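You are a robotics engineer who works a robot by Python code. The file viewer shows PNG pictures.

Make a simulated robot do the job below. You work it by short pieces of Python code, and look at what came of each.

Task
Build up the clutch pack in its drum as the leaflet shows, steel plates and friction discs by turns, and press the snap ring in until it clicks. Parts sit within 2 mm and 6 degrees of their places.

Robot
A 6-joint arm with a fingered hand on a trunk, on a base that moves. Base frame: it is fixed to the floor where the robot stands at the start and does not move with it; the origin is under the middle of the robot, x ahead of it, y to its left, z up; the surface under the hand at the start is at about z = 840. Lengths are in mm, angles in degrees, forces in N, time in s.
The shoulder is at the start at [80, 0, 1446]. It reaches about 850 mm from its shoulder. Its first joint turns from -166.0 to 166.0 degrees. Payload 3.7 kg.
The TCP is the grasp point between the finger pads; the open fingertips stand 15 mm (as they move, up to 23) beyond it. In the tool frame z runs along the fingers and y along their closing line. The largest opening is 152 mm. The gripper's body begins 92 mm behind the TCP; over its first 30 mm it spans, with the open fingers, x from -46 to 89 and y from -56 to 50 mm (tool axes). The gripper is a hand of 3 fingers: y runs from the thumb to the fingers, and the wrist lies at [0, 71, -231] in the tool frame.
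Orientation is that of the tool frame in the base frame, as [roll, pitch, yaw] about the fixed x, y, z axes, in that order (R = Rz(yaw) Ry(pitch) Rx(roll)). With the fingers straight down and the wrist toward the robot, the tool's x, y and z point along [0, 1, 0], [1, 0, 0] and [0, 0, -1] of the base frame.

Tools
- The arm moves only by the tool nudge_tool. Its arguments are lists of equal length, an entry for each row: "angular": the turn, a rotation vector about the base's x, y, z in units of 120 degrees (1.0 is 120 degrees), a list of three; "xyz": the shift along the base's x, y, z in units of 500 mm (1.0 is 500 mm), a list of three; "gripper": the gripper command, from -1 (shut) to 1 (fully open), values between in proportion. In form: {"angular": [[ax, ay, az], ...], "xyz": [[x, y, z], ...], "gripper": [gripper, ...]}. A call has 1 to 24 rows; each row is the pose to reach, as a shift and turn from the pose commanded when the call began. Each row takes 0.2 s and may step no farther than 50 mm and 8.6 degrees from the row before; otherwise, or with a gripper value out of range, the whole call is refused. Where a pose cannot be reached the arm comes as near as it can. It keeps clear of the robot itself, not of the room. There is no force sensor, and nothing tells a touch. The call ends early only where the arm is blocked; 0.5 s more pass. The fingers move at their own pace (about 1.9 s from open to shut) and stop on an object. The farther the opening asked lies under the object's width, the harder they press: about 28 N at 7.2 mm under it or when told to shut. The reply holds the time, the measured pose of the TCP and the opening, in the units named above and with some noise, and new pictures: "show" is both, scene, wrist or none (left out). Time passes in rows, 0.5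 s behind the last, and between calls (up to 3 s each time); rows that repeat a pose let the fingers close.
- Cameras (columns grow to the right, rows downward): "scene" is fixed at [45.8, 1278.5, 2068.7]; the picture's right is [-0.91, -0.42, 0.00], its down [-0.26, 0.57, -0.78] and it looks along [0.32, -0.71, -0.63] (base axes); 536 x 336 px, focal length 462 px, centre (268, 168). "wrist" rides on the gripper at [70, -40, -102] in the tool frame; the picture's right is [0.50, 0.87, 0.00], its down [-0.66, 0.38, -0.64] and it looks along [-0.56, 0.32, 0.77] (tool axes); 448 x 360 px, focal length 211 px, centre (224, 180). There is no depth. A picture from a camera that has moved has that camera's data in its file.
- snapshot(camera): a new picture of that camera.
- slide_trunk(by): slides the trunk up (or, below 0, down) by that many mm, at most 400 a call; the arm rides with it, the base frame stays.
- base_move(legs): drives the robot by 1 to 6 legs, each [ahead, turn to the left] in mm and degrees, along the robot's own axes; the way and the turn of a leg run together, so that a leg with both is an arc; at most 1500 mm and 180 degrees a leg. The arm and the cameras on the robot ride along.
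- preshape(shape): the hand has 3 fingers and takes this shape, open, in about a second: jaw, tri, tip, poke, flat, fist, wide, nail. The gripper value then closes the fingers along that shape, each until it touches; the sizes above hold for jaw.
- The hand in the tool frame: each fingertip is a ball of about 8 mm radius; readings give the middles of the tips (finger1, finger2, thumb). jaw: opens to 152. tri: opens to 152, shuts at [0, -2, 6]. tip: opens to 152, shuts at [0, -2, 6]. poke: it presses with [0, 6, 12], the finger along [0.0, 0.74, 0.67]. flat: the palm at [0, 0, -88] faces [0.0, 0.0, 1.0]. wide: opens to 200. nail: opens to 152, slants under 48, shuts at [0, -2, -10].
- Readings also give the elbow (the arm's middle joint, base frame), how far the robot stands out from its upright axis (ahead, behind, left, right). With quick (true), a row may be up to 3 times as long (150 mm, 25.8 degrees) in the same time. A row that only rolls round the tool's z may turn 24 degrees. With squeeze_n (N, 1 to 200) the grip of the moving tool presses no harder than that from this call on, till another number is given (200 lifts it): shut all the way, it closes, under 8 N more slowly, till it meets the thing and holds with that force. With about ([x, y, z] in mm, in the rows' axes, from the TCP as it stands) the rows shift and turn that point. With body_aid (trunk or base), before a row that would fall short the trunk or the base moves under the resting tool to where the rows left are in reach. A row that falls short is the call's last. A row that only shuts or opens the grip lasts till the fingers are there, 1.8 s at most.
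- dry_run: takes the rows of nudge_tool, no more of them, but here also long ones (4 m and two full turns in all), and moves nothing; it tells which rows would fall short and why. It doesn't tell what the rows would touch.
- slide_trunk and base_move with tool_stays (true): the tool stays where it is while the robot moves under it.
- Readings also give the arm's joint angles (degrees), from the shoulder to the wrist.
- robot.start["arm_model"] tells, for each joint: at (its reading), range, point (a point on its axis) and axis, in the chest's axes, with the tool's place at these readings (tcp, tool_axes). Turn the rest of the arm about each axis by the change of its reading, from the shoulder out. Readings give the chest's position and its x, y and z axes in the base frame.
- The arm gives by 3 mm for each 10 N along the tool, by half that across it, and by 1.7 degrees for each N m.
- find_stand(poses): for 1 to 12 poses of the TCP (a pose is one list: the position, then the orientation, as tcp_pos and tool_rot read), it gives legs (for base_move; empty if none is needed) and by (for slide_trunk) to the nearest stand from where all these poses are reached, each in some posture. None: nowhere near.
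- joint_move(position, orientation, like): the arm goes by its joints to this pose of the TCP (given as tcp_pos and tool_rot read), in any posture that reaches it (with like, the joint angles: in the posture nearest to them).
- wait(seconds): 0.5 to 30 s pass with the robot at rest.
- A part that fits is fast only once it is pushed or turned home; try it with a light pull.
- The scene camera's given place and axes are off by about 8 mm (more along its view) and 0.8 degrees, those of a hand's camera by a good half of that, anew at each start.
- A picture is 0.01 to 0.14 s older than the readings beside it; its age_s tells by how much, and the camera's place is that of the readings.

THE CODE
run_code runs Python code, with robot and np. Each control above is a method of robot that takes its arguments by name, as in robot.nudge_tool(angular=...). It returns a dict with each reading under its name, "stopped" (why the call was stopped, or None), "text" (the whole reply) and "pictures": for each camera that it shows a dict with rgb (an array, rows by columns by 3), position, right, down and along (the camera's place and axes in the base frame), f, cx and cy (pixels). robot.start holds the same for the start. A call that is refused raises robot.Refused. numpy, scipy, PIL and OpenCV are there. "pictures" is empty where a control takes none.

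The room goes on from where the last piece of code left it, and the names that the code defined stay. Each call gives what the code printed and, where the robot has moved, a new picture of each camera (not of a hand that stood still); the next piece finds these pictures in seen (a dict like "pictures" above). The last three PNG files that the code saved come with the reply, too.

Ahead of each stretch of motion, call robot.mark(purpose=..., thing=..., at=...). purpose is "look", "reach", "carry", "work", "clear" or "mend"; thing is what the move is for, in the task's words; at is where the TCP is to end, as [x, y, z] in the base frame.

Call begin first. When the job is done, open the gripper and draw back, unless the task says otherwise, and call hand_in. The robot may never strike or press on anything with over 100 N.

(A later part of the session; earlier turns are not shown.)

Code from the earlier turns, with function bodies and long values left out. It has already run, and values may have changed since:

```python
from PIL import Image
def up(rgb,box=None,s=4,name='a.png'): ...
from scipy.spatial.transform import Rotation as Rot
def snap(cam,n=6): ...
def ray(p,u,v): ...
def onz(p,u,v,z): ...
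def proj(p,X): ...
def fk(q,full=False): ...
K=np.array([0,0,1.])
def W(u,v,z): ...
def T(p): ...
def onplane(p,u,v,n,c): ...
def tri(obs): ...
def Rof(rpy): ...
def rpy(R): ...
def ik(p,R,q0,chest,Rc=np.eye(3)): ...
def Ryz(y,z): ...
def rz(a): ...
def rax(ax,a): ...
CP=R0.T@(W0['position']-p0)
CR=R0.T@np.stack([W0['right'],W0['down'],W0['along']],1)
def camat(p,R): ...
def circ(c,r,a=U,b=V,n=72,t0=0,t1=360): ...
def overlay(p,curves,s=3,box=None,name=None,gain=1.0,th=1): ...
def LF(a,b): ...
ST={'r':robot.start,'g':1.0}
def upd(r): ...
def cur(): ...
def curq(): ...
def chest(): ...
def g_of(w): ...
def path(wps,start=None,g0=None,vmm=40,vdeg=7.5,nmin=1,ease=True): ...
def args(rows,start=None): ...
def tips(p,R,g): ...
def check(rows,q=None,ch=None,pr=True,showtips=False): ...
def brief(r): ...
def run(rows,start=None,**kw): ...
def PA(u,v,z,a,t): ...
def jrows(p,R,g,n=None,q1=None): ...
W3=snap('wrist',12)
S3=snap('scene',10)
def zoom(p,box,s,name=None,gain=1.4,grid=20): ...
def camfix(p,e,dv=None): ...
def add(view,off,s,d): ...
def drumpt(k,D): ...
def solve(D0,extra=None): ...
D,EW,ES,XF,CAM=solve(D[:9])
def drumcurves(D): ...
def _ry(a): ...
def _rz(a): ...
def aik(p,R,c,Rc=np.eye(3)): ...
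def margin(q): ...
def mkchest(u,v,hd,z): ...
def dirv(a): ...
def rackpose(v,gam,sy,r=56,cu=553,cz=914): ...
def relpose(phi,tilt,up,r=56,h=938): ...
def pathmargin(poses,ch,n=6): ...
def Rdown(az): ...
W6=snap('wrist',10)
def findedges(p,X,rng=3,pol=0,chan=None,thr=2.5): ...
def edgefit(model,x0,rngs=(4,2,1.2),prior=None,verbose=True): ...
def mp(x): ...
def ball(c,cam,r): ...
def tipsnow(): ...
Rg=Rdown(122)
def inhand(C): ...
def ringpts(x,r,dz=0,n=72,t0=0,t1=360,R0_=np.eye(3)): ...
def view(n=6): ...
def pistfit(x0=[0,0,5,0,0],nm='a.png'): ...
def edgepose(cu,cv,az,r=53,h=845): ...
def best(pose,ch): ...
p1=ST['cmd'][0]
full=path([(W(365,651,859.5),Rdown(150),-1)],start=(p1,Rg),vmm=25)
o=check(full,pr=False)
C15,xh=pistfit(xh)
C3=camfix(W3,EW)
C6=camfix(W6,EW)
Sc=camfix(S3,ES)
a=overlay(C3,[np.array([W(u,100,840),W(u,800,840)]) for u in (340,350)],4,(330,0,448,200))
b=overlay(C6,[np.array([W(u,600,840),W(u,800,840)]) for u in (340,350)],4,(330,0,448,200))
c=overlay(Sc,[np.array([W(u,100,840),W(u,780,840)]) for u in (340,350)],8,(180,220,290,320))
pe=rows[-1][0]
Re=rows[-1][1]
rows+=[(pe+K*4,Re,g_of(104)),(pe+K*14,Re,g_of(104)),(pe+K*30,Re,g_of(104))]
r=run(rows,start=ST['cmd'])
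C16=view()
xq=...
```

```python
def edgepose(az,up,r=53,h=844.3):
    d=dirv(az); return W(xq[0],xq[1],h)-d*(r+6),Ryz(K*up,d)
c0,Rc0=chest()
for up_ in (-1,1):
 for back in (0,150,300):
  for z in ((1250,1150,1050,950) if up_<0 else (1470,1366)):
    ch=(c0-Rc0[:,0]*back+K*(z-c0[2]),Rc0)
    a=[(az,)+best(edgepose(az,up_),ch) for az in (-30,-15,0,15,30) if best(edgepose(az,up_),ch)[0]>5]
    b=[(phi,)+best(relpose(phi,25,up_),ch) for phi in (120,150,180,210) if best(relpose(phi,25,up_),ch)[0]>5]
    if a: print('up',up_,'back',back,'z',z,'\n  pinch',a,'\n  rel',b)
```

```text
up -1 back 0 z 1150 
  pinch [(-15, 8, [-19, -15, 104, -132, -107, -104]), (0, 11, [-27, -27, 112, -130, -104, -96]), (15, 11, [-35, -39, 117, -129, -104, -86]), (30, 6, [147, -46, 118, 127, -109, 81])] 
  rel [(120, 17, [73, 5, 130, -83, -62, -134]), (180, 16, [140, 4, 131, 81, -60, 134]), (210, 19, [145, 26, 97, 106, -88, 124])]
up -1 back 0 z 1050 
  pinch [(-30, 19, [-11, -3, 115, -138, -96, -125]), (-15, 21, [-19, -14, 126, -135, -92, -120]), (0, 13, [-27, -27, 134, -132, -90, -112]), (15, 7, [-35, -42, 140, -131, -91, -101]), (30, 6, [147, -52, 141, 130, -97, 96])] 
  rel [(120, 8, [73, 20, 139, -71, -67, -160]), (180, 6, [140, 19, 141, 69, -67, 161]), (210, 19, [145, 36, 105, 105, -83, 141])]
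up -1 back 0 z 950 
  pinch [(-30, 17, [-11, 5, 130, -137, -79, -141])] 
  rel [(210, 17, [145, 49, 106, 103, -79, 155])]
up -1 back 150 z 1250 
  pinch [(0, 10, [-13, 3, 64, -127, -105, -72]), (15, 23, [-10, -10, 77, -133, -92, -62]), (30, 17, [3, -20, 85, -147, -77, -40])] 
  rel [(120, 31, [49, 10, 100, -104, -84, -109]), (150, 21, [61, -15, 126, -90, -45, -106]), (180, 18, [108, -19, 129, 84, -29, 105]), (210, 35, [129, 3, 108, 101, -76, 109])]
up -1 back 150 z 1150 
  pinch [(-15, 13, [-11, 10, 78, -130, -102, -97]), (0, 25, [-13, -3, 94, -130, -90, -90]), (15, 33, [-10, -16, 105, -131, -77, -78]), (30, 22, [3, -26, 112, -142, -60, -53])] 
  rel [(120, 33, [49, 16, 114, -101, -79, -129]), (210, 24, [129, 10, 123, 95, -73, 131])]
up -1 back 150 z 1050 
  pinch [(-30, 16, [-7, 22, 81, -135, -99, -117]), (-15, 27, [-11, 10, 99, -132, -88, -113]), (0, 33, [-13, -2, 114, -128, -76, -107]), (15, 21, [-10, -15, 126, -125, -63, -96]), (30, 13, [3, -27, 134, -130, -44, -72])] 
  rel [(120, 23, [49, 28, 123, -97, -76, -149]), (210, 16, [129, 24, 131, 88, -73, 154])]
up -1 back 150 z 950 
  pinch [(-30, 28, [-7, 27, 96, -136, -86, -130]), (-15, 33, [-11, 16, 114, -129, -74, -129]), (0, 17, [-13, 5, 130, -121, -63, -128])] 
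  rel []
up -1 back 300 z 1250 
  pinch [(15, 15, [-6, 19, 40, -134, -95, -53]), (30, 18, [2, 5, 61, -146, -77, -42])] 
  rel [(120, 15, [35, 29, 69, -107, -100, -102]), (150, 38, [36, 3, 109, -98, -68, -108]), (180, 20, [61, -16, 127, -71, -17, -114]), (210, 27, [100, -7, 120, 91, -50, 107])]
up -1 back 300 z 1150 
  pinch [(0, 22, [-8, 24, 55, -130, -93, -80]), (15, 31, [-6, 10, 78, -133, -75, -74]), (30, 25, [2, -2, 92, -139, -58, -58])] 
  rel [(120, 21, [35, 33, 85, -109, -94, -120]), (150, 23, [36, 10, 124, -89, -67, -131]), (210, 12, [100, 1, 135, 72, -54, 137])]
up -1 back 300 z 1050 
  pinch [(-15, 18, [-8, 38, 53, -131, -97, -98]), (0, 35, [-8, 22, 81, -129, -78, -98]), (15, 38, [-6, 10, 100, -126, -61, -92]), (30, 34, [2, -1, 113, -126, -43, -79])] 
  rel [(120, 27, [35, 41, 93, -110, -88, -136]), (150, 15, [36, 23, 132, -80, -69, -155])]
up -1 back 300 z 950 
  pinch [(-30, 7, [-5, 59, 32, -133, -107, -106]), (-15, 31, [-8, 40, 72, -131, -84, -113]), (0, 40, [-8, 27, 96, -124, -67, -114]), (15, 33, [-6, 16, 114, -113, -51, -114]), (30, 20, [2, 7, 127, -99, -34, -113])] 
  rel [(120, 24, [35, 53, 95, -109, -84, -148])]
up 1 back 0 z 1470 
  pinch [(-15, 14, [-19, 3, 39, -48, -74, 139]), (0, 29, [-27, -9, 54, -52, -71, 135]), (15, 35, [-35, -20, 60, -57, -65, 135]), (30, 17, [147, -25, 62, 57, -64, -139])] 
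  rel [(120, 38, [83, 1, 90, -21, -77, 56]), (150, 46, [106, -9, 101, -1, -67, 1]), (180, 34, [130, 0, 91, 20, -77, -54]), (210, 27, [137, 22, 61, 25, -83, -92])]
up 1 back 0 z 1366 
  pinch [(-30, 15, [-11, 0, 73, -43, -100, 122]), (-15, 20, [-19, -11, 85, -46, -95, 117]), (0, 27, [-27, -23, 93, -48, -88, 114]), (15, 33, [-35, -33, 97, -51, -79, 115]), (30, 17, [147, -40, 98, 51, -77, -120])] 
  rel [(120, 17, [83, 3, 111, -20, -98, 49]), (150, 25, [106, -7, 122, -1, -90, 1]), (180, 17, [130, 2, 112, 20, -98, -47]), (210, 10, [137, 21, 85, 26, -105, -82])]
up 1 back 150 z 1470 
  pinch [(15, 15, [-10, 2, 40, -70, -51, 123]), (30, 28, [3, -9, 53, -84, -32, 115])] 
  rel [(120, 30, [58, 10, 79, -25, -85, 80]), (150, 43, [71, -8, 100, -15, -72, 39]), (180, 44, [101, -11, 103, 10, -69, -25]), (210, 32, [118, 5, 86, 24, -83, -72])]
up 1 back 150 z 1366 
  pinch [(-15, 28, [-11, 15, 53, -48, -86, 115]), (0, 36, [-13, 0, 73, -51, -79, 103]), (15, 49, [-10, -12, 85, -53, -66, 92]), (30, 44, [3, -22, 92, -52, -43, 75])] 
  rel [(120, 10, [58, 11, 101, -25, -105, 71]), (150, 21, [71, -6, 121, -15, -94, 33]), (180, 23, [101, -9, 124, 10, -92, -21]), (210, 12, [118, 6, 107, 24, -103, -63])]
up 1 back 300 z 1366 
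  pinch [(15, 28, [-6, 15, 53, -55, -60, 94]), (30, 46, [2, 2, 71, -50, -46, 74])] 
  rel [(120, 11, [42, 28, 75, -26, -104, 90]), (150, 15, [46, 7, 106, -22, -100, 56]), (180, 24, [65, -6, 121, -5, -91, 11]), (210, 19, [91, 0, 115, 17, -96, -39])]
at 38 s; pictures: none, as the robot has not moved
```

```python
AZ=-10; dz=215
pg,Rp=edgepose(AZ,-1); pg=pg-K*4.5; pre=pg-Rp[:,2]*36
c0,Rc0=chest()
qp=max(aik(pre+K*dz,Rp,c0,Rc0),key=margin); print(qp.round(0),max(aik(pg+K*dz,Rp,c0,Rc0),key=margin).round(0))
rows=jrows(pre+K*dz,Rp,g_of(38),q1=qp); check(rows,showtips=True)
print(robot.dry_run(**args(rows))['text'])
print(robot.dry_run(**args(rows+[(pg+K*dz,Rp,0)]))['text'])
print(T((Rc0@fk(qp,True)[2].T).T+c0).round(0))
```

```text
[ -31.  -16.  104. -133. -113. -108.] [ -22.  -19.  106. -131. -106. -101.]
goal [ -31.  -16.  104. -133. -113. -108.] 0.0
[362. 646. 889.] [  32.   -3.  121.  -47. -107. -115.] 0.0 [[308.0, 625.0, 882.0], [371.0, 703.0, 879.0], [407.0, 609.0, 887.0]]
[355. 639. 888.] [  26.   -4.  119.  -55. -108. -114.] 0.0 [[304.0, 616.0, 881.0], [363.0, 691.0, 873.0], [398.0, 605.0, 893.0]]
[349. 632. 893.] [  20.   -5.  118.  -63. -108. -114.] 0.0 [[303.0, 608.0, 885.0], [357.0, 680.0, 874.0], [391.0, 602.0, 904.0]]
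[346. 627. 901.] [  15.   -7.  116.  -70. -109. -113.] 0.0 [[304.0, 602.0, 892.0], [353.0, 671.0, 879.0], [386.0, 601.0, 917.0]]
[343. 624. 913.] [   9.   -8.  115.  -78. -109. -112.] 0.0 [[305.0, 598.0, 902.0], [351.0, 664.0, 888.0], [380.0, 603.0, 933.0]]
[341. 624. 926.] [   4.   -9.  113.  -85. -110. -112.] 0.0 [[307.0, 596.0, 914.0], [349.0, 660.0, 901.0], [374.0, 607.0, 950.0]]
[338. 625. 942.] [  -1.  -10.  112.  -92. -110. -111.] 0.0 [[309.0, 597.0, 928.0], [346.0, 658.0, 917.0], [368.0, 612.0, 968.0]]
[334. 629. 959.] [  -6.  -11.  111.  -99. -111. -111.] 0.0 [[310.0, 600.0, 944.0], [343.0, 659.0, 934.0], [360.0, 619.0, 987.0]]
[328. 634. 976.] [ -11.  -12.  110. -105. -111. -110.] 0.0 [[309.0, 605.0, 961.0], [338.0, 662.0, 953.0], [350.0, 627.0, 1006.0]]
[320. 641. 994.] [ -16.  -13.  108. -112. -112. -110.] 0.0 [[307.0, 612.0, 979.0], [331.0, 667.0, 973.0], [338.0, 636.0, 1024.0]]
[ 310.  648. 1012.] [ -20.  -14.  107. -118. -112. -109.] 0.0 [[302.0, 620.0, 997.0], [321.0, 673.0, 993.0], [325.0, 645.0, 1042.0]]
[ 298.  656. 1030.] [ -25.  -15.  106. -124. -113. -109.] 0.0 [[294.0, 629.0, 1015.0], [309.0, 679.0, 1013.0], [309.0, 654.0, 1059.0]]
[ 284.  662. 1047.] [ -29.  -16.  105. -130. -113. -108.] 0.0 [[284.0, 637.0, 1033.0], [294.0, 685.0, 1032.0], [291.0, 661.0, 1074.0]]
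[ 276.  666. 1055.] [ -31.  -16.  104. -133. -113. -108.] 0.0 [[278.0, 642.0, 1041.0], [286.0, 688.0, 1041.0], [282.0, 665.0, 1082.0]]
every row is in reach
fingertips at the last pose, as now bent (base frame): [[486.0, 465.0, 1024.0], [542.0, 553.0, 1024.0], [515.0, 508.0, 1114.0]]
every row is in reach
fingertips at the last pose, as now bent (base frame): [[517.0, 446.0, 1024.0], [572.0, 534.0, 1024.0], [545.0, 489.0, 1114.0]]
[[ 113.  519. 1464.]
 [ 113.  519. 1366.]
 [ 133.  460. 1028.]
 [ 107.  538.  990.]
 [  49.  706.  984.]
 [ 101.  696. 1029.]]
at 38 s; pictures: scene, wrist
```

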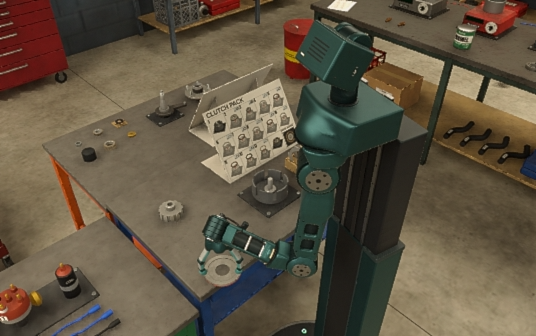

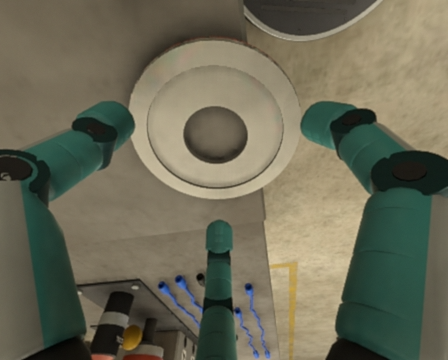

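```python
dz=245
qp=max(aik(pre+K*dz,Rp,c0,Rc0),key=margin)
rows=jrows(pre+K*dz,Rp,g_of(38),q1=qp); print(min(tips(*r)[:,2].min() for r in rows))
robot.mark(purpose='reach',thing='piston',at=pg.tolist())
r=run(rows,squeeze_n=200); print(r['fingertips'])
if not r['stopped']:
    r=upd(robot.slide_trunk(by=-dz)); brief(r); print(r['fingertips'],T(tipsnow()).round(1))
C17=view()
overlay(C17,[circ(W(*xq),62.13),circ(W(*xq)-K*8,62.13)]+[(ball(t,C17,8),(255,0,0)) for t in tipsnow()],3,None,'a.png');
```

```text
goal [ -31.  -17.  111. -135. -109. -113.] 0.0
878.0648824737578
t 41.1 stopped None uvz [ 276.4  665.3 1083.6] rot [-89.9, 0.0, -121.9] w 36.8 q [-31.2, -17.1, 0.0, 111.4, -134.9, -108.4, -112.5] chest [256.0, 371.0, 1365.5]
[[21.8, 12.4, 7.3], [-21.5, 13.1, 5.9], [0.4, -26.4, 5.8]]
t 44.6 stopped None uvz [276.6 665.7 841.4] rot [-89.9, 0.0, -122.1] w 37.6 q [-31.1, -17.0, 0.0, 110.8, -134.7, -108.8, -112.2] chest [255.5, 370.4, 1123.3]
[[23.9, 13.9, 6.4], [-23.5, 12.8, 6.0], [0.4, -26.4, 5.8]] [[278.8 641.1 827.5]
 [286.5 687.9 828.6]
 [282.2 664.4 867.8]]
at 45 s; pictures: scene, wrist, a.png
```

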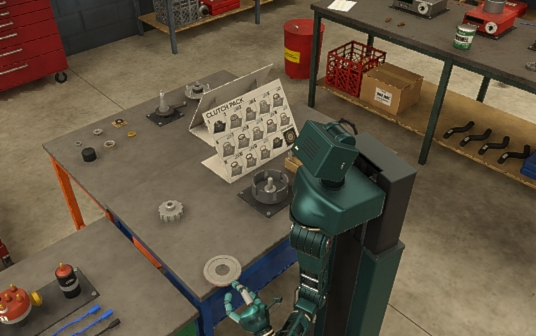

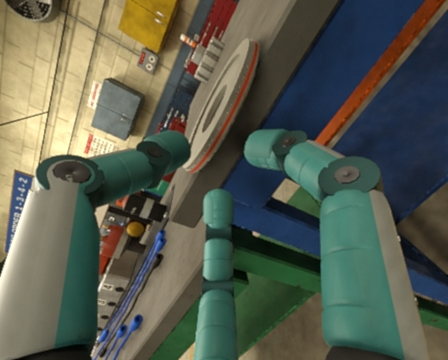

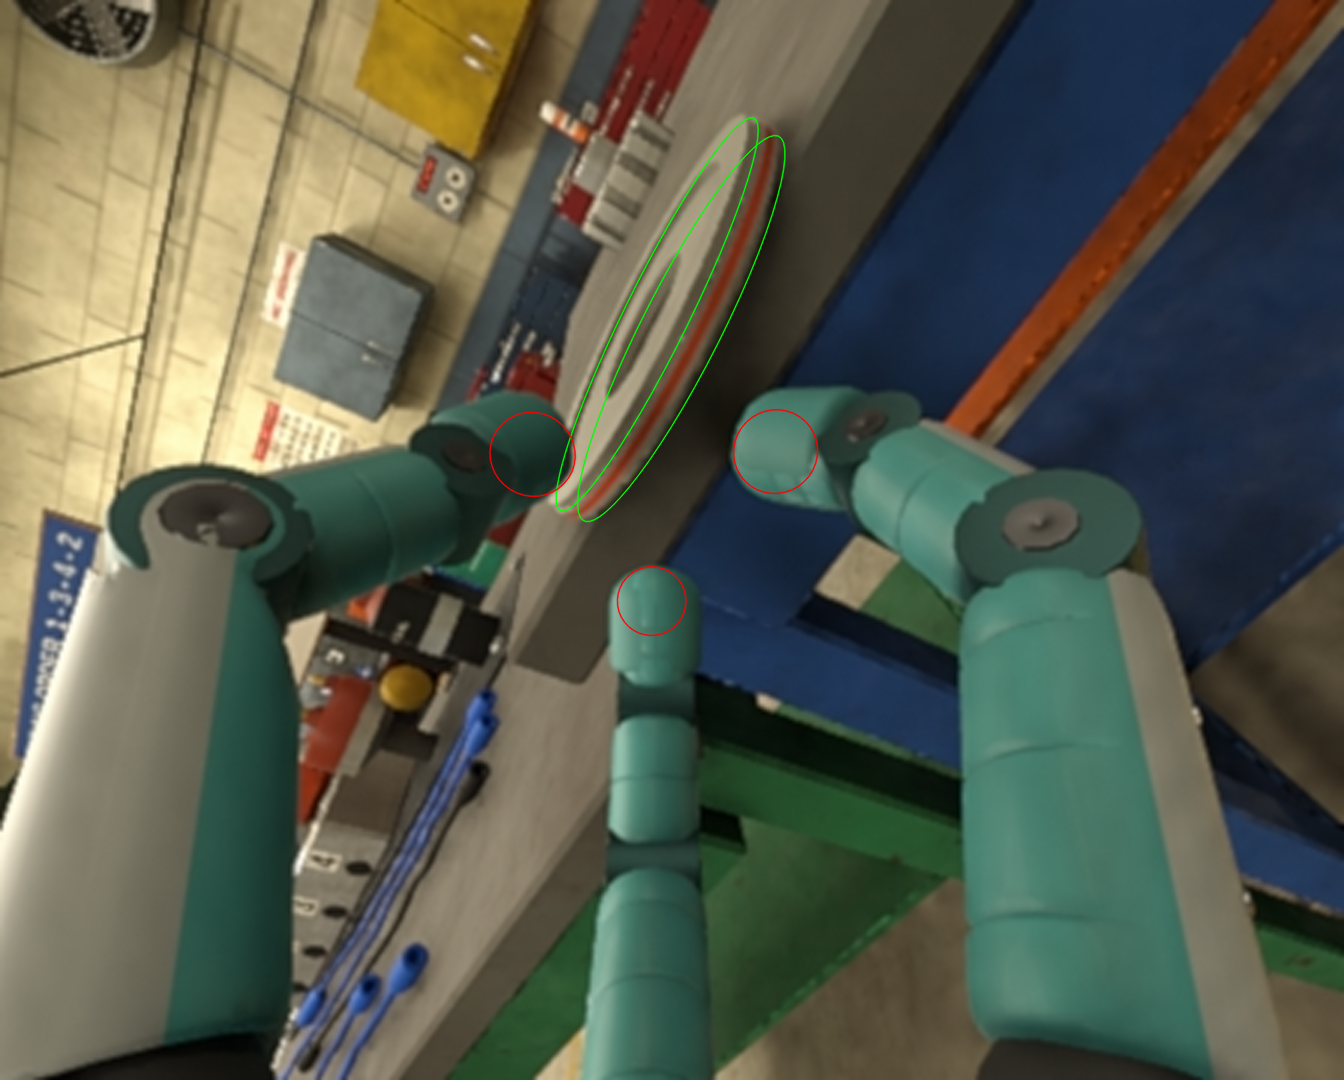

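```python
pg2=edgepose(AZ,-1,r=54,h=841.2)[0]
pc=cur()[0]
rows=[(pc+(pg2-pc)*s,Rp,g_of(w)) for s,w in ((.25,38),(.6,38),(.9,38),(1,38))]+[(pg2,Rp,-1)]*3
r=run(rows); print(r['fingertips'],T(tipsnow()).round(1))
C18=view(); H18=inhand(C18)
RPL=np.stack([[1,0,0],[0,0,-1],[0,1,0]],1).astype(float)  # ring axes in the tool frame: normal = tool y (down)
def pm(H): return lambda x:[(H,ringpts(x,62.13,R0_=RPL)),(H,ringpts(x,24.1,3.3,40,R0_=RPL))]
x0=[0,-8,60,0,0]
overlay(H18,[m[1] for m in pm(H18)(x0)]+[(ball(np.array(t),H18,8),(255,0,0)) for t in r['fingertips']],4,(50,0,400,300),'a.png');
```

```text
t 47.7 stopped None uvz [310.7 659.1 839. ] rot [-90.0, 0.1, -122.0] w 12.4 q [-21.5, -19.4, 0.0, 112.4, -132.1, -102.4, -104.7] chest [255.7, 370.4, 1123.2]
[[4.7, 2.7, 4.4], [-5.7, 3.1, 2.8], [-0.4, -16.7, 5.0]] [[314.3 653.7 836.3]
 [314.5 664.3 835.9]
 [315.7 658.6 855.7]]
at 48 s; pictures: scene, wrist, a.png
```

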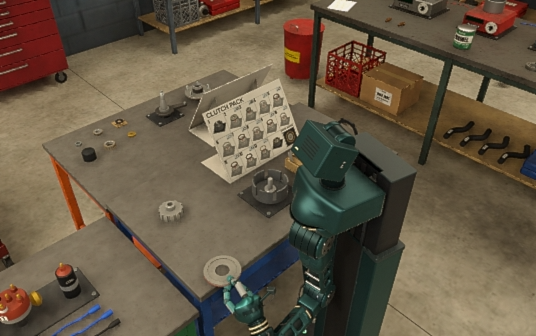

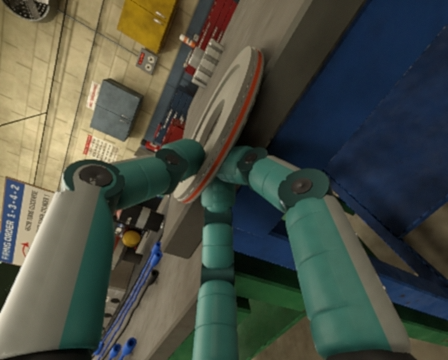

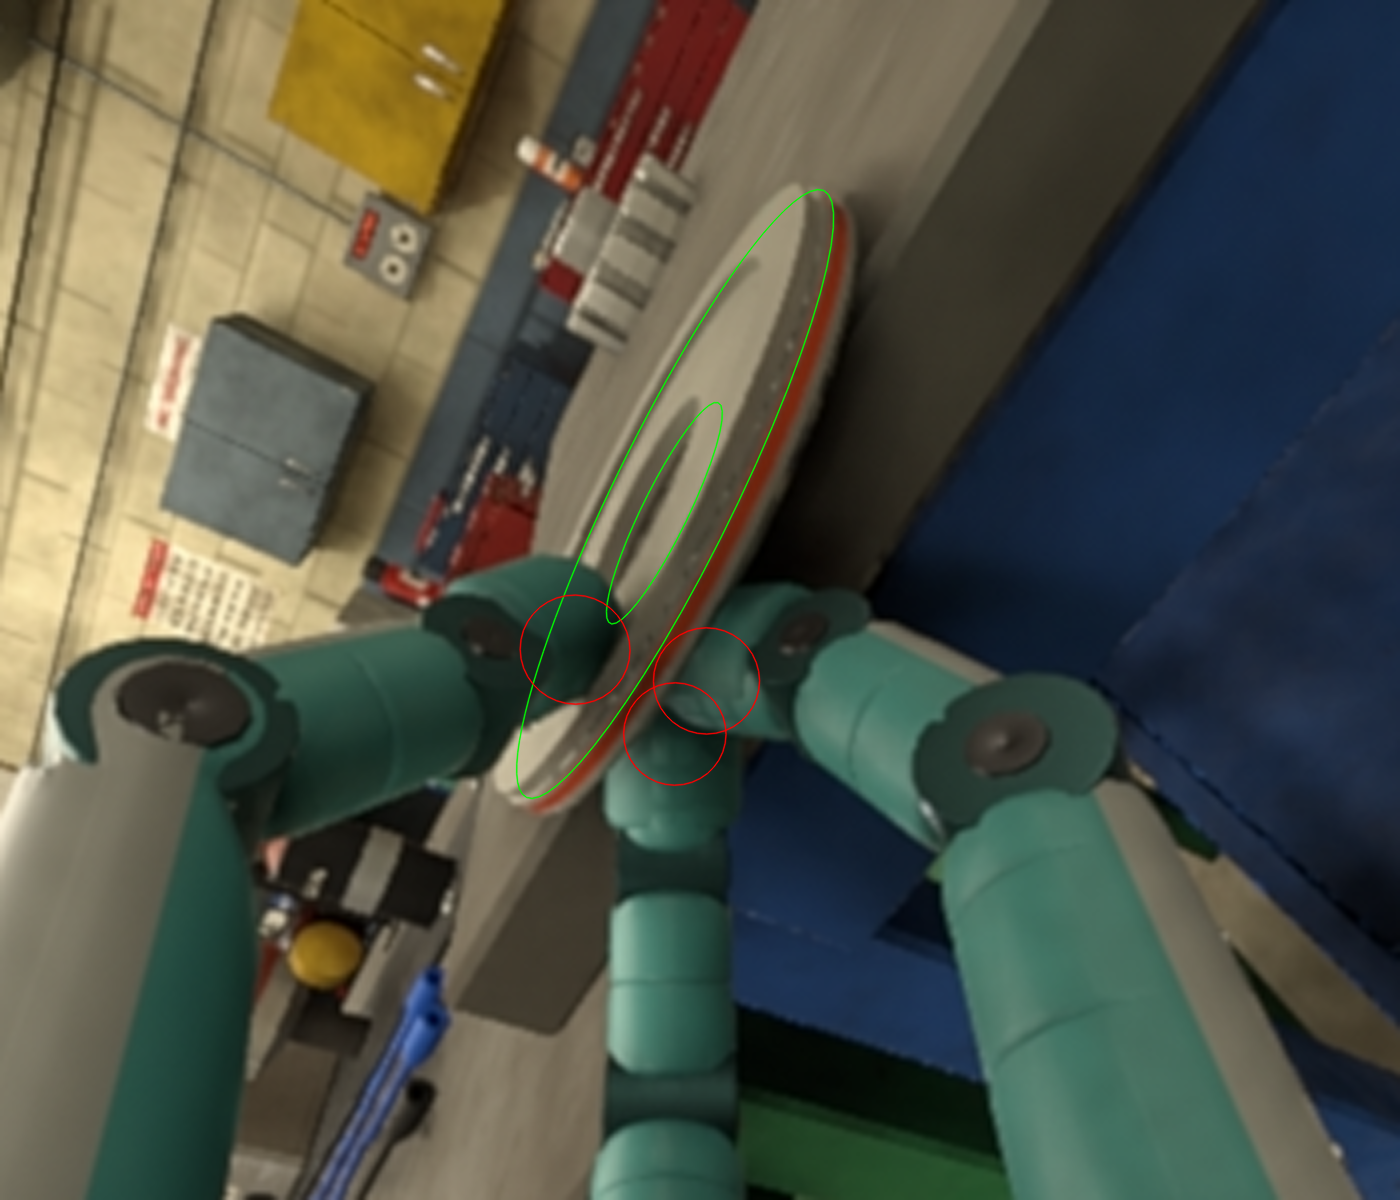

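```python
robot.mark(purpose='carry',thing='piston',at=W(510,325,935).tolist())
rows=[(pg2+K*h,Rp,-1) for h in (3,9,18,28,36)]
r=run(rows,start=ST['cmd']); print(r['fingertips'],T(tipsnow()).round(1))
C19=view(); H19=inhand(C19)
x0=[0,-8,60,0,0]
overlay(H19,[m[1] for m in pm(H19)(x0)]+[(ball(np.array(t),H19,8),(255,0,0)) for t in r['fingertips']],4,(50,0,400,300),'a.png');
```

```text
t 49.1 stopped None uvz [311.7 660.4 875.2] rot [-90.3, -0.1, -122.0] w 12.3 q [-21.4, -19.4, 0.0, 120.6, -132.9, -96.8, -110.8] chest [255.7, 370.4, 1123.2]
[[4.7, 2.7, 4.4], [-4.8, 3.3, 3.4], [-0.4, -16.7, 5.0]] [[315.3 655.  872.5]
 [315.9 664.5 871.9]
 [316.8 659.9 891.9]]
at 49 s; pictures: scene, wrist, a.png
```

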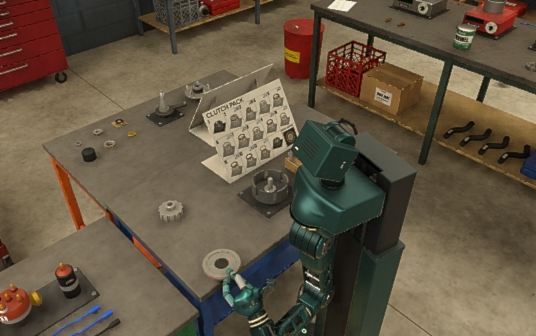

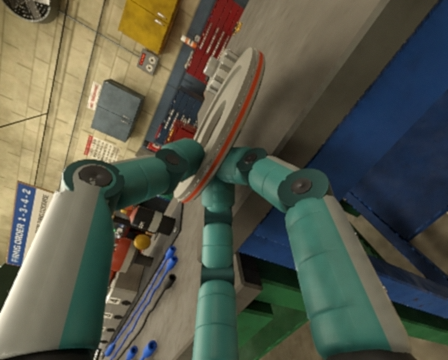

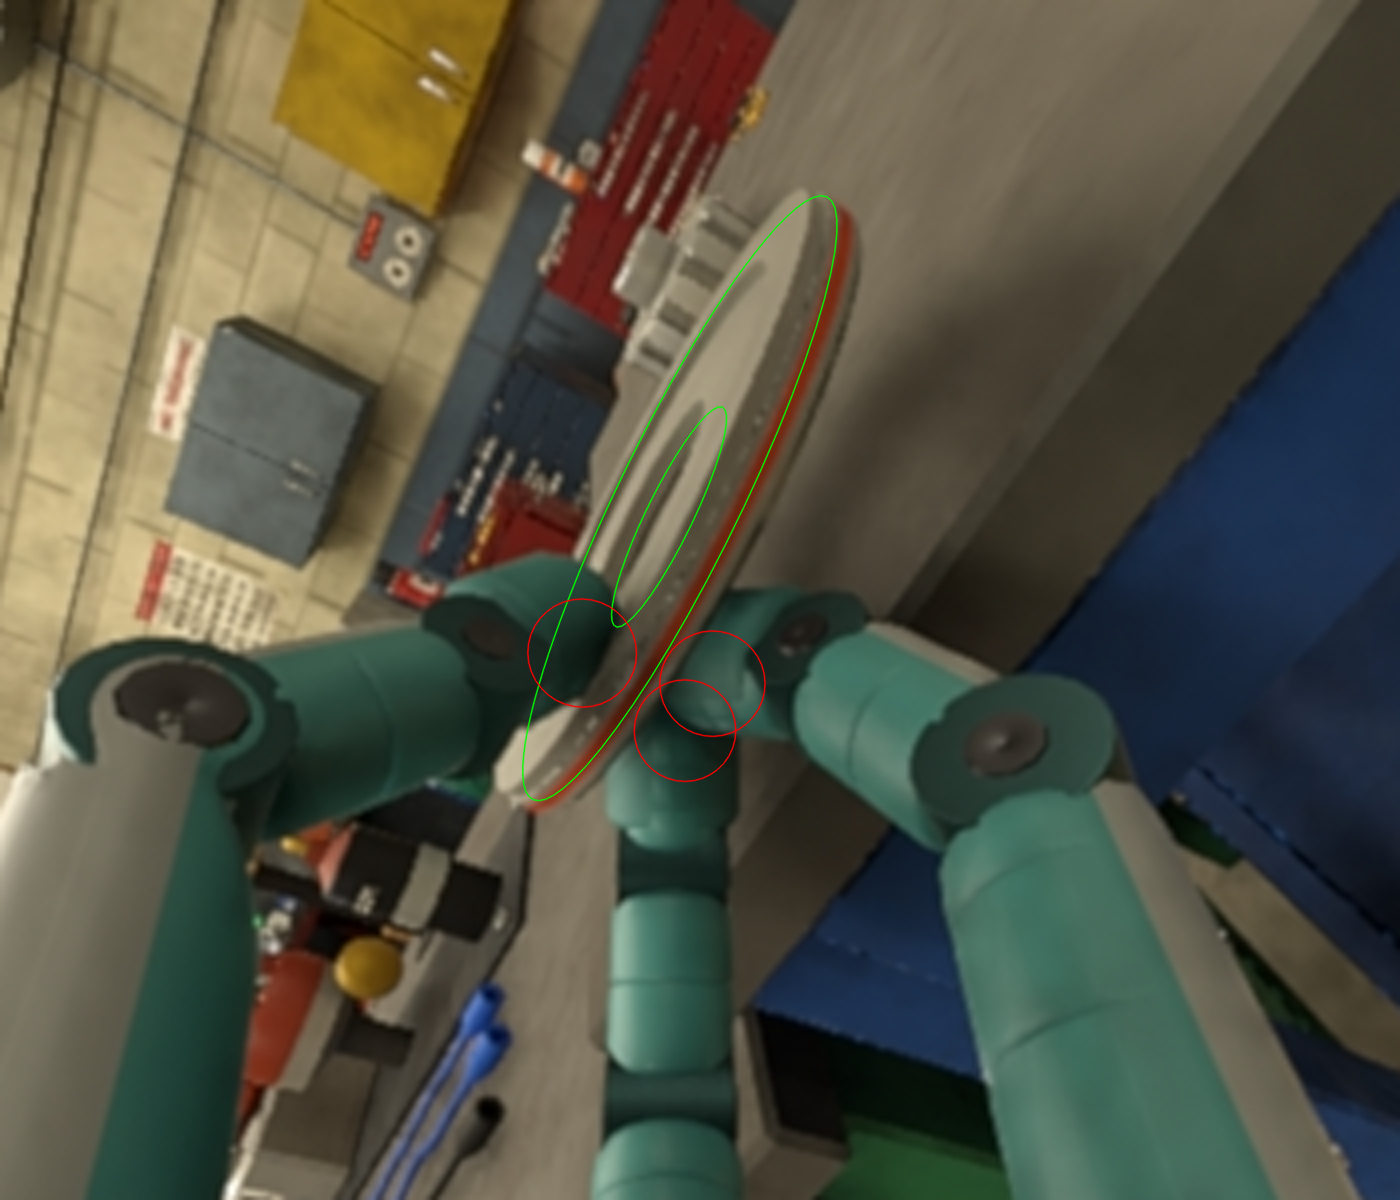

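```python
def HC(rgb): c=camfix(camat(np.zeros(3),np.eye(3)),EW); c['rgb']=rgb; return c
w=snap('wrist',8); ca=camat(*cur()); print(w['position']-ca['position'],w['along']-ca['along'])
H=HC(w['rgb'])
def pm(H): return lambda x:[(H,ringpts(x,62.13,R0_=RPL,n=120)),(H,ringpts(x,24.1,3.3,40,R0_=RPL)),(H,ringpts(x,62.13,x5,R0_=RPL,t0=-30,t1=80,n=40)),(H,ringpts(x,48.5,R0_=RPL,t0=210,t1=330,n=30))]
x5=8.5
xh=edgefit(pm(H),[0,-9,60,-3,0],rngs=(2.5,1.5,1))
overlay(H,[m[1] for m in pm(H)(xh)]+[(ball(np.array(t),H,8),(255,0,0)) for t in r['fingertips']],6,(130,30,330,230),'a.png');
def onx(H,u,v,n,c): return onplane(H,u,v,np.array(n,float),c)
print('thumb DIP',onx(H,50+487/4,637/4,[1,0,0],9.5),'PIP',onx(H,50+181/4,703/4,[1,0,0],11.5))
n1=np.array([.5,-.866,0]); e1=np.array([.866,.5,0])
for nm,(a,b,c_) in dict(DIP=(800,635,9.5),PIP=(1008,742,11.5)).items():
    X=onx(H,50+a/4,b/4,n1,c_); print('f1',nm,X@e1,X[2])
```

```text
[0.3026225  0.1549653  1.24139238] [ 0.00079023 -0.00478152  0.00107366]
fit [ -0.72 -10.96  58.6   -2.31  -0.22] sd [0.13 0.07 0.27 0.04 0.06] n [65, 28, 26, 27] mad 0.19
thumb DIP [  9.5        -30.32029008 -14.92300867] PIP [ 11.5        -52.40297284 -43.08193263]
f1 DIP 24.347085172592845 -10.114032595068863
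f1 PIP 42.22792496018596 -42.182143697516004
at 49 s; pictures: a.png
```

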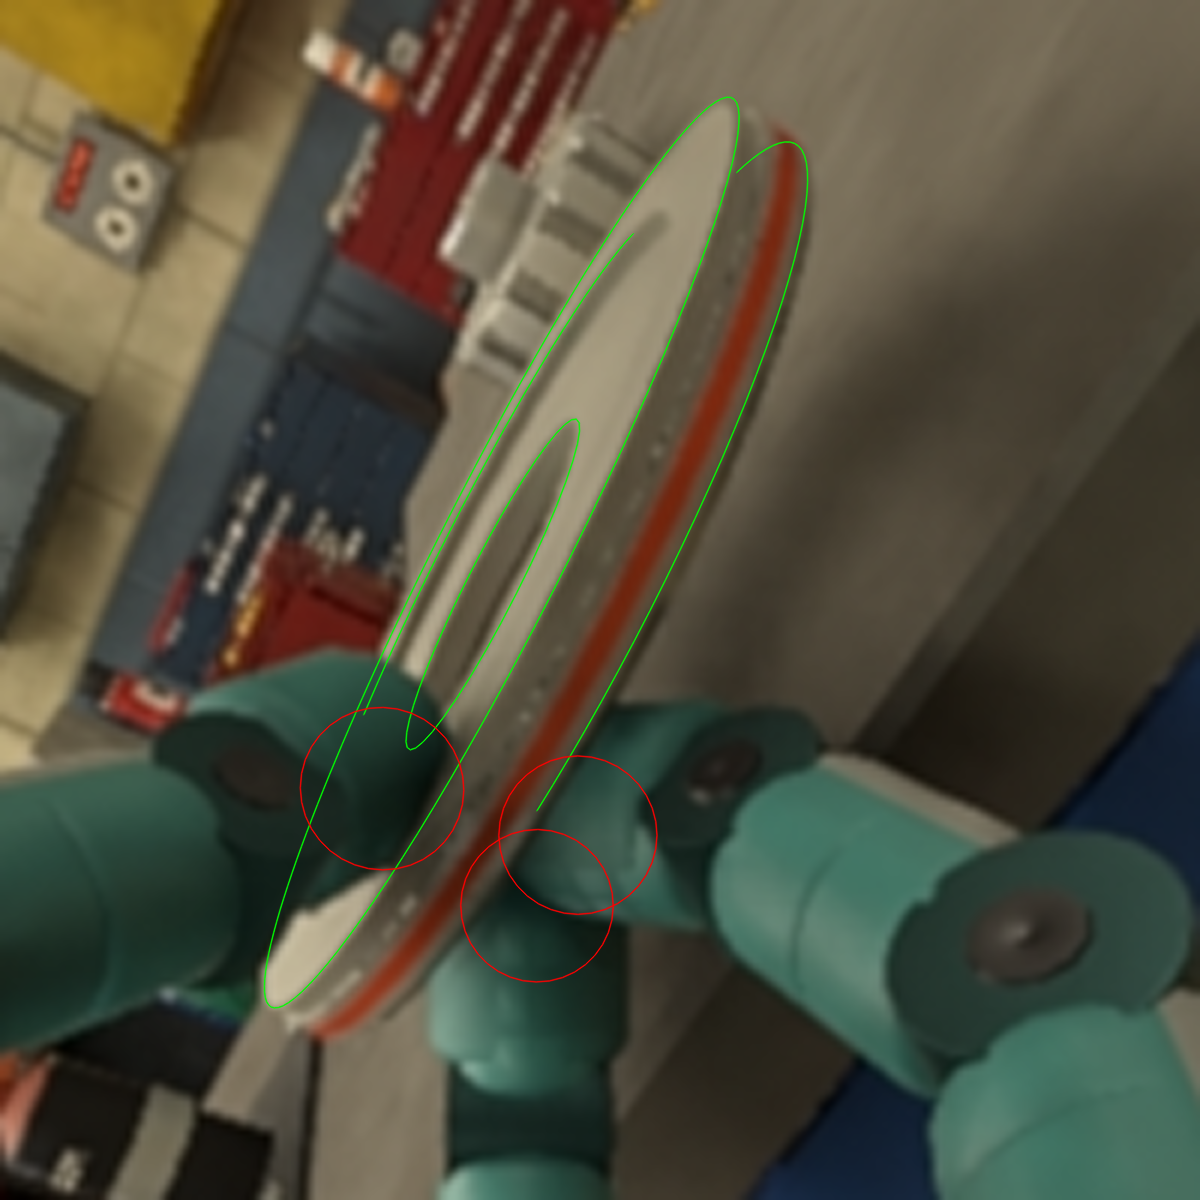

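```python
DC=np.array([538.6,280.0]); RIM=918.4
def ringR(x,R0_=RPL): return R0_@Rot.from_rotvec(np.r_[x[3:5],0] if len(x)==5 else x[3:6],degrees=True).as_matrix()
def place(xh,phi,tilt,cz,b=0,lat=0,thick=0,yaw=0):
    """tool pose that puts the held ring's mid-plane centre over the drum; ring local y = toward the hand, local z = down"""
    d=-dirv(phi); t=np.radians(tilt); far=d*np.cos(t)-K*np.sin(t); dn=-K*np.cos(t)-d*np.sin(t)
    Rw=np.stack([np.cross(-far,dn),-far,dn],1)
    Rr=ringR(xh[:5]); R=Rw@rz(yaw)@Rr.T; cen=np.array(xh[:3])+Rr[:,2]*thick/2
    return W(DC[0],DC[1],cz)+d*b+np.cross(K,d)*lat-R@cen,R
def fingerpts(rf=5.5,rt=16.7):
    """rough outline points of the three fingers in the tool frame"""
    P=[]
    for ang,r in ((30,rf),(150,rf),(270,rt)):
        e=np.array([np.cos(np.radians(ang)),np.sin(np.radians(ang)),0]); s=np.cross(K,e)
        J=[(r+2,3,9.5),(24+(r-5.5)*.62,-10-(r-5.5)*.2,12),(42+(r-5.5)*.55,-42,13),(36,-95,14)]
        for A,B in zip(J[:-1],J[1:]):
            for u_ in np.linspace(0,1,7):
                rr,zz,h=np.array(A)*(1-u_)+np.array(B)*u_
                for a in np.radians(np.arange(0,360,30)):
                    for w_ in (-9.5,0,9.5):
                        hh=h if w_==0 else h*.85
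                        P.append(e*(rr+hh*np.cos(a))+K*(zz+hh*np.sin(a))+s*w_)
    return np.array(P)
def rimclear(p,R,FP):
    X=T(p+FP@R.T); rr=np.hypot(X[:,0]-DC[0],X[:,1]-DC[1]); m=(rr>63.5)&(rr<70.5)
    return (X[m,2].min()-RIM) if m.any() else 99
FP=fingerpts()
c0,Rc0=chest()
for tilt in (28,32,36):
    for cz in (912,918):
        p,R=place(xh,121.5,tilt,cz,3,thick=9.5); lo=T(p+ringpts(xh,62.1,9.5,R0_=RPL)@R.T)
        print(tilt,cz,'tcp',T(p).round(1),'finger clear',round(rimclear(p,R,FP),1),'low edge',lo[:,2].min().round(1),best((p,R),(c0,Rc0)),best((p+K*45,R),(c0,Rc0)))
```

```text
28 912 tcp [510.6 324.2 931.7] finger clear -6.8 low edge 878.7 (14, [76, 7, 133, -76, -60, -140]) (10, [76, 14, 137, -70, -63, -152])
28 918 tcp [510.6 324.2 937.7] finger clear -0.8 low edge 884.7 (13, [76, 8, 134, -75, -61, -142]) (9, [76, 15, 138, -70, -64, -154])
32 912 tcp [511.4 322.9 935.5] finger clear -2.1 low edge 875.1 (12, [76, 10, 135, -70, -64, -147]) (9, [76, 18, 138, -66, -69, -158])
32 918 tcp [511.4 322.9 941.5] finger clear 3.9 low edge 881.1 (12, [76, 11, 135, -69, -65, -149]) (8, [76, 19, 139, -65, -69, -160])
36 912 tcp [512.3 321.4 939.2] finger clear 2.5 low edge 871.7 (11, [78, 14, 136, -65, -69, -153]) (8, [78, 21, 139, -62, -74, -163])
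36 918 tcp [512.3 321.4 945.2] finger clear 8.5 low edge 877.7 (11, [78, 15, 136, -65, -70, -154]) (8, [78, 23, 139, -61, -75, -164])
at 49 s; pictures: none, as the robot has not moved
```

```python
pf,Rf=place(xh,121.5,35,914,3,thick=9.5)
ppre=pf+K*50
qg=max(aik(ppre,Rf,c0,Rc0),key=margin)
mid=(W(385,585,945),rz(-22)@rax(Rp[:,0],-10)@Rp,-1)
rows=path([mid,(W(470,420,992),rax(Rf[:,0],10)@rz(8)@Rf,-1),(ppre,Rf,-1)],start=ST['cmd'],vmm=32,vdeg=6)
o=check(rows,pr=False)
for (p,R,g),(q,e) in zip(rows,o):
    lo=T(p+ringpts(xh,62.1,9.5,R0_=RPL)@R.T); print(T(p).round(0),q.round(0),round(e,1),lo[lo[:,2].argmin()].round(0),(p+fingerpts()@R.T)[:,2].min().round(0))
print(robot.dry_run(**args(rows,ST['cmd']))['text'])
```

```text
[323. 650. 890.] [ -17.  -18.  124. -132.  -94. -113.] 0.0 [439. 618. 885.] 856.0
[343. 633. 909.] [ -10.  -16.  129. -129.  -89. -117.] 0.0 [455. 590. 900.] 877.0
[363. 614. 926.] [  -3.  -14.  133. -126.  -85. -122.] 0.0 [469. 561. 912.] 896.0
[380. 593. 941.] [   5.  -11.  137. -122.  -82. -127.] 0.0 [483. 534. 921.] 913.0
[395. 569. 952.] [  12.   -8.  140. -118.  -78. -131.] 0.0 [492. 504. 927.] 926.0
[409. 543. 964.] [  19.   -6.  144. -112.  -74. -136.] 0.0 [503. 473. 934.] 939.0
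[424. 515. 974.] [  27.   -3.  147. -105.  -71. -141.] 0.0 [513. 441. 940.] 951.0
[439. 486. 983.] [  36.    0.  147.  -99.  -69. -145.] 4.0 [522. 408. 945.] 961.0
[454. 456. 989.] [  44.    4.  147.  -92.  -68. -150.] 5.5 [531. 374. 947.] 967.0
[467. 427. 992.] [  53.    8.  147.  -84.  -67. -155.] 3.0 [542. 345. 945.] 970.0
[480. 397. 992.] [  60.   12.  147.  -76.  -69. -159.] 0.0 [546. 311. 940.] 971.0
[493. 367. 992.] [  68.   16.  144.  -70.  -70. -162.] 0.0 [554. 281. 934.] 972.0
[506. 337. 991.] [  74.   20.  141.  -65.  -72. -163.] 0.0 [562. 251. 928.] 972.0
[512. 322. 990.] [  77.   22.  139.  -62.  -73. -163.] 0.0 [565. 236. 924.] 972.0
would fall short: row 8, 9, 10, 11, 12 (row 8: joint 3 at its end (1 is at the shoulder); short by 24.0 mm and 2.0 degrees; another posture of the arm reaches the last pose; with body_aid the robot looks for a place from which the rows are in reach)
fingertips at the last pose, as now bent (base frame): [[592.0, 100.0, 983.0], [602.0, 103.0, 984.0], [599.0, 90.0, 1000.0]]
at 49 s; pictures: scene, wrist
```

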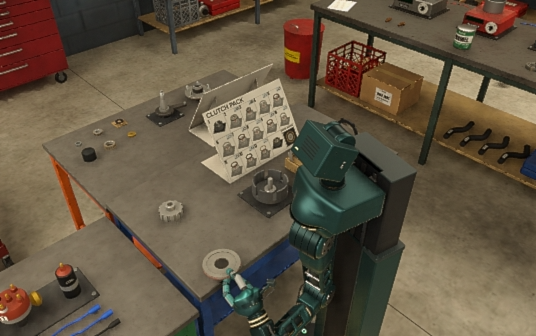

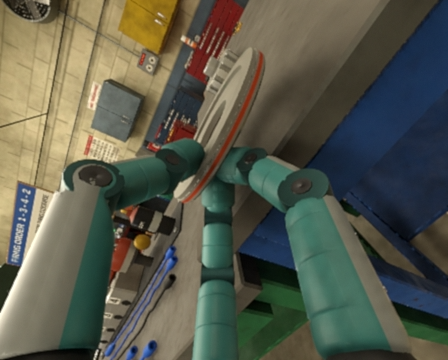

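```python
UP=105
ch2=(c0+K*UP,Rc0); st2=(ST['cmd'][0]+K*UP,ST['cmd'][1]); ppre=pf+K*54
rows=path([(W(400,570,985),rz(-24)@rax(Rp[:,0],-10)@Rp,-1),(W(475,415,995),rax(Rf[:,0],10)@rz(6)@Rf,-1),(ppre,Rf,-1)],start=st2,vmm=32,vdeg=6)
o=check(rows,ch=ch2,pr=False)
for (p,R,g),(q,e) in zip(rows,o):
    lo=T(p+ringpts(xh,62.1,9.5,R0_=RPL)@R.T); print(T(p).round(0),q.round(0),round(e,1),lo[lo[:,2].argmin()].round(0))
print(best((pf,Rf),ch2))
```

```text
[326. 648. 982.] [ -16.  -19.  122. -132.  -95. -111.] 0.0 [441. 616. 978.]
[350. 629. 983.] [  -8.  -18.  123. -129.  -93. -111.] 0.0 [461. 585. 974.]
[373. 607. 984.] [   1.  -17.  125. -125.  -90. -111.] 0.0 [479. 552. 969.]
[392. 583. 985.] [   9.  -15.  126. -122.  -87. -112.] 0.0 [494. 522. 965.]
[408. 555. 986.] [  17.  -14.  128. -119.  -84. -114.] 0.0 [504. 487. 961.]
[423. 526. 988.] [  25.  -13.  130. -114.  -80. -115.] 0.0 [514. 453. 958.]
[439. 495. 991.] [  34.  -12.  132. -109.  -76. -117.] 0.0 [523. 417. 956.]
[454. 464. 993.] [  43.  -10.  133. -104.  -72. -120.] 0.0 [532. 382. 953.]
[468. 432. 995.] [  51.   -7.  133.  -98.  -68. -124.] 0.0 [539. 346. 950.]
[481. 401. 995.] [  59.   -4.  133.  -91.  -66. -128.] 0.0 [546. 313. 945.]
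[494. 369. 995.] [  67.    0.  133.  -83.  -64. -132.] 0.0 [554. 282. 938.]
[506. 338. 995.] [  74.    4.  131.  -75.  -63. -137.] 0.0 [562. 252. 932.]
[512. 322. 994.] [  77.    6.  130.  -71.  -64. -139.] 0.0 [565. 236. 928.]
(24, [77, 1, 123, -78, -60, -126])
at 49 s; pictures: none, as the robot has not moved
```

```python
robot.mark(purpose='carry',thing='piston',at=pf.tolist())
r=upd(robot.slide_trunk(by=UP)); brief(r)
st=(0.5*(cur()[0]+st2[0]),st2[1])
r=run(rows,start=st)
def pose_from(w):
    M=np.stack([w['right'],w['down'],w['along']],1); u_,_,vt=np.linalg.svd(M@CR.T); R=u_@vt; return w['position']-R@CP,R
def look(n=8):
    """averaged wrist picture; pose = mean of the reply's and the picture's readings"""
    w=snap('wrist',n); p1,R1=pose_from(w); p2,R2=cur()
    p=(p1+p2)/2; R=Rot.from_matrix([R1,R2]).mean().as_matrix(); c=camfix(camat(p,R),EW); c['rgb']=w['rgb']; c['tcp']=(p,R); return c
C20=look(); H=HC(C20['rgb']); print(T(C20['tcp'][0]),T(ST['cmd'][0]))
xh2=edgefit(pm(H),xh,rngs=(2.5,1.5,1))
D2=D.copy(); D2[:2]=DC; D2[3]=RIM; D2[8]=927.6
p,R=C20['tcp']
overlay(C20,drumcurves(D2)+[(p+ringpts(xh2,62.13,R0_=RPL)@R.T,(0,200,255))],5,(120,0,420,240),'a.png');
```

```text
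t 51.0 stopped None uvz [312.1 660.  978.9] rot [-90.2, 0.0, -122.0] w 12.3 q [-21.4, -19.4, 0.0, 120.8, -133.0, -96.7, -111.0] chest [256.8, 369.9, 1226.5]
t 53.9 stopped None uvz [511.3 320.5 994.3] rot [-122.7, 0.0, -170.6] w 12.3 q [77.3, 6.4, 0.0, 131.1, -70.8, -63.7, -139.9] chest [256.4, 370.4, 1225.4]
[511.64452228 321.68781165 994.1145814 ] [512.07869101 321.81289539 994.32421806]
fit [ -1.61 -11.17  56.98  -2.55  -0.34] sd [0.08 0.07 0.28 0.04 0.06] n [76, 27, 21, 16] mad 0.15
at 54 s; pictures: scene, wrist, a.png
```

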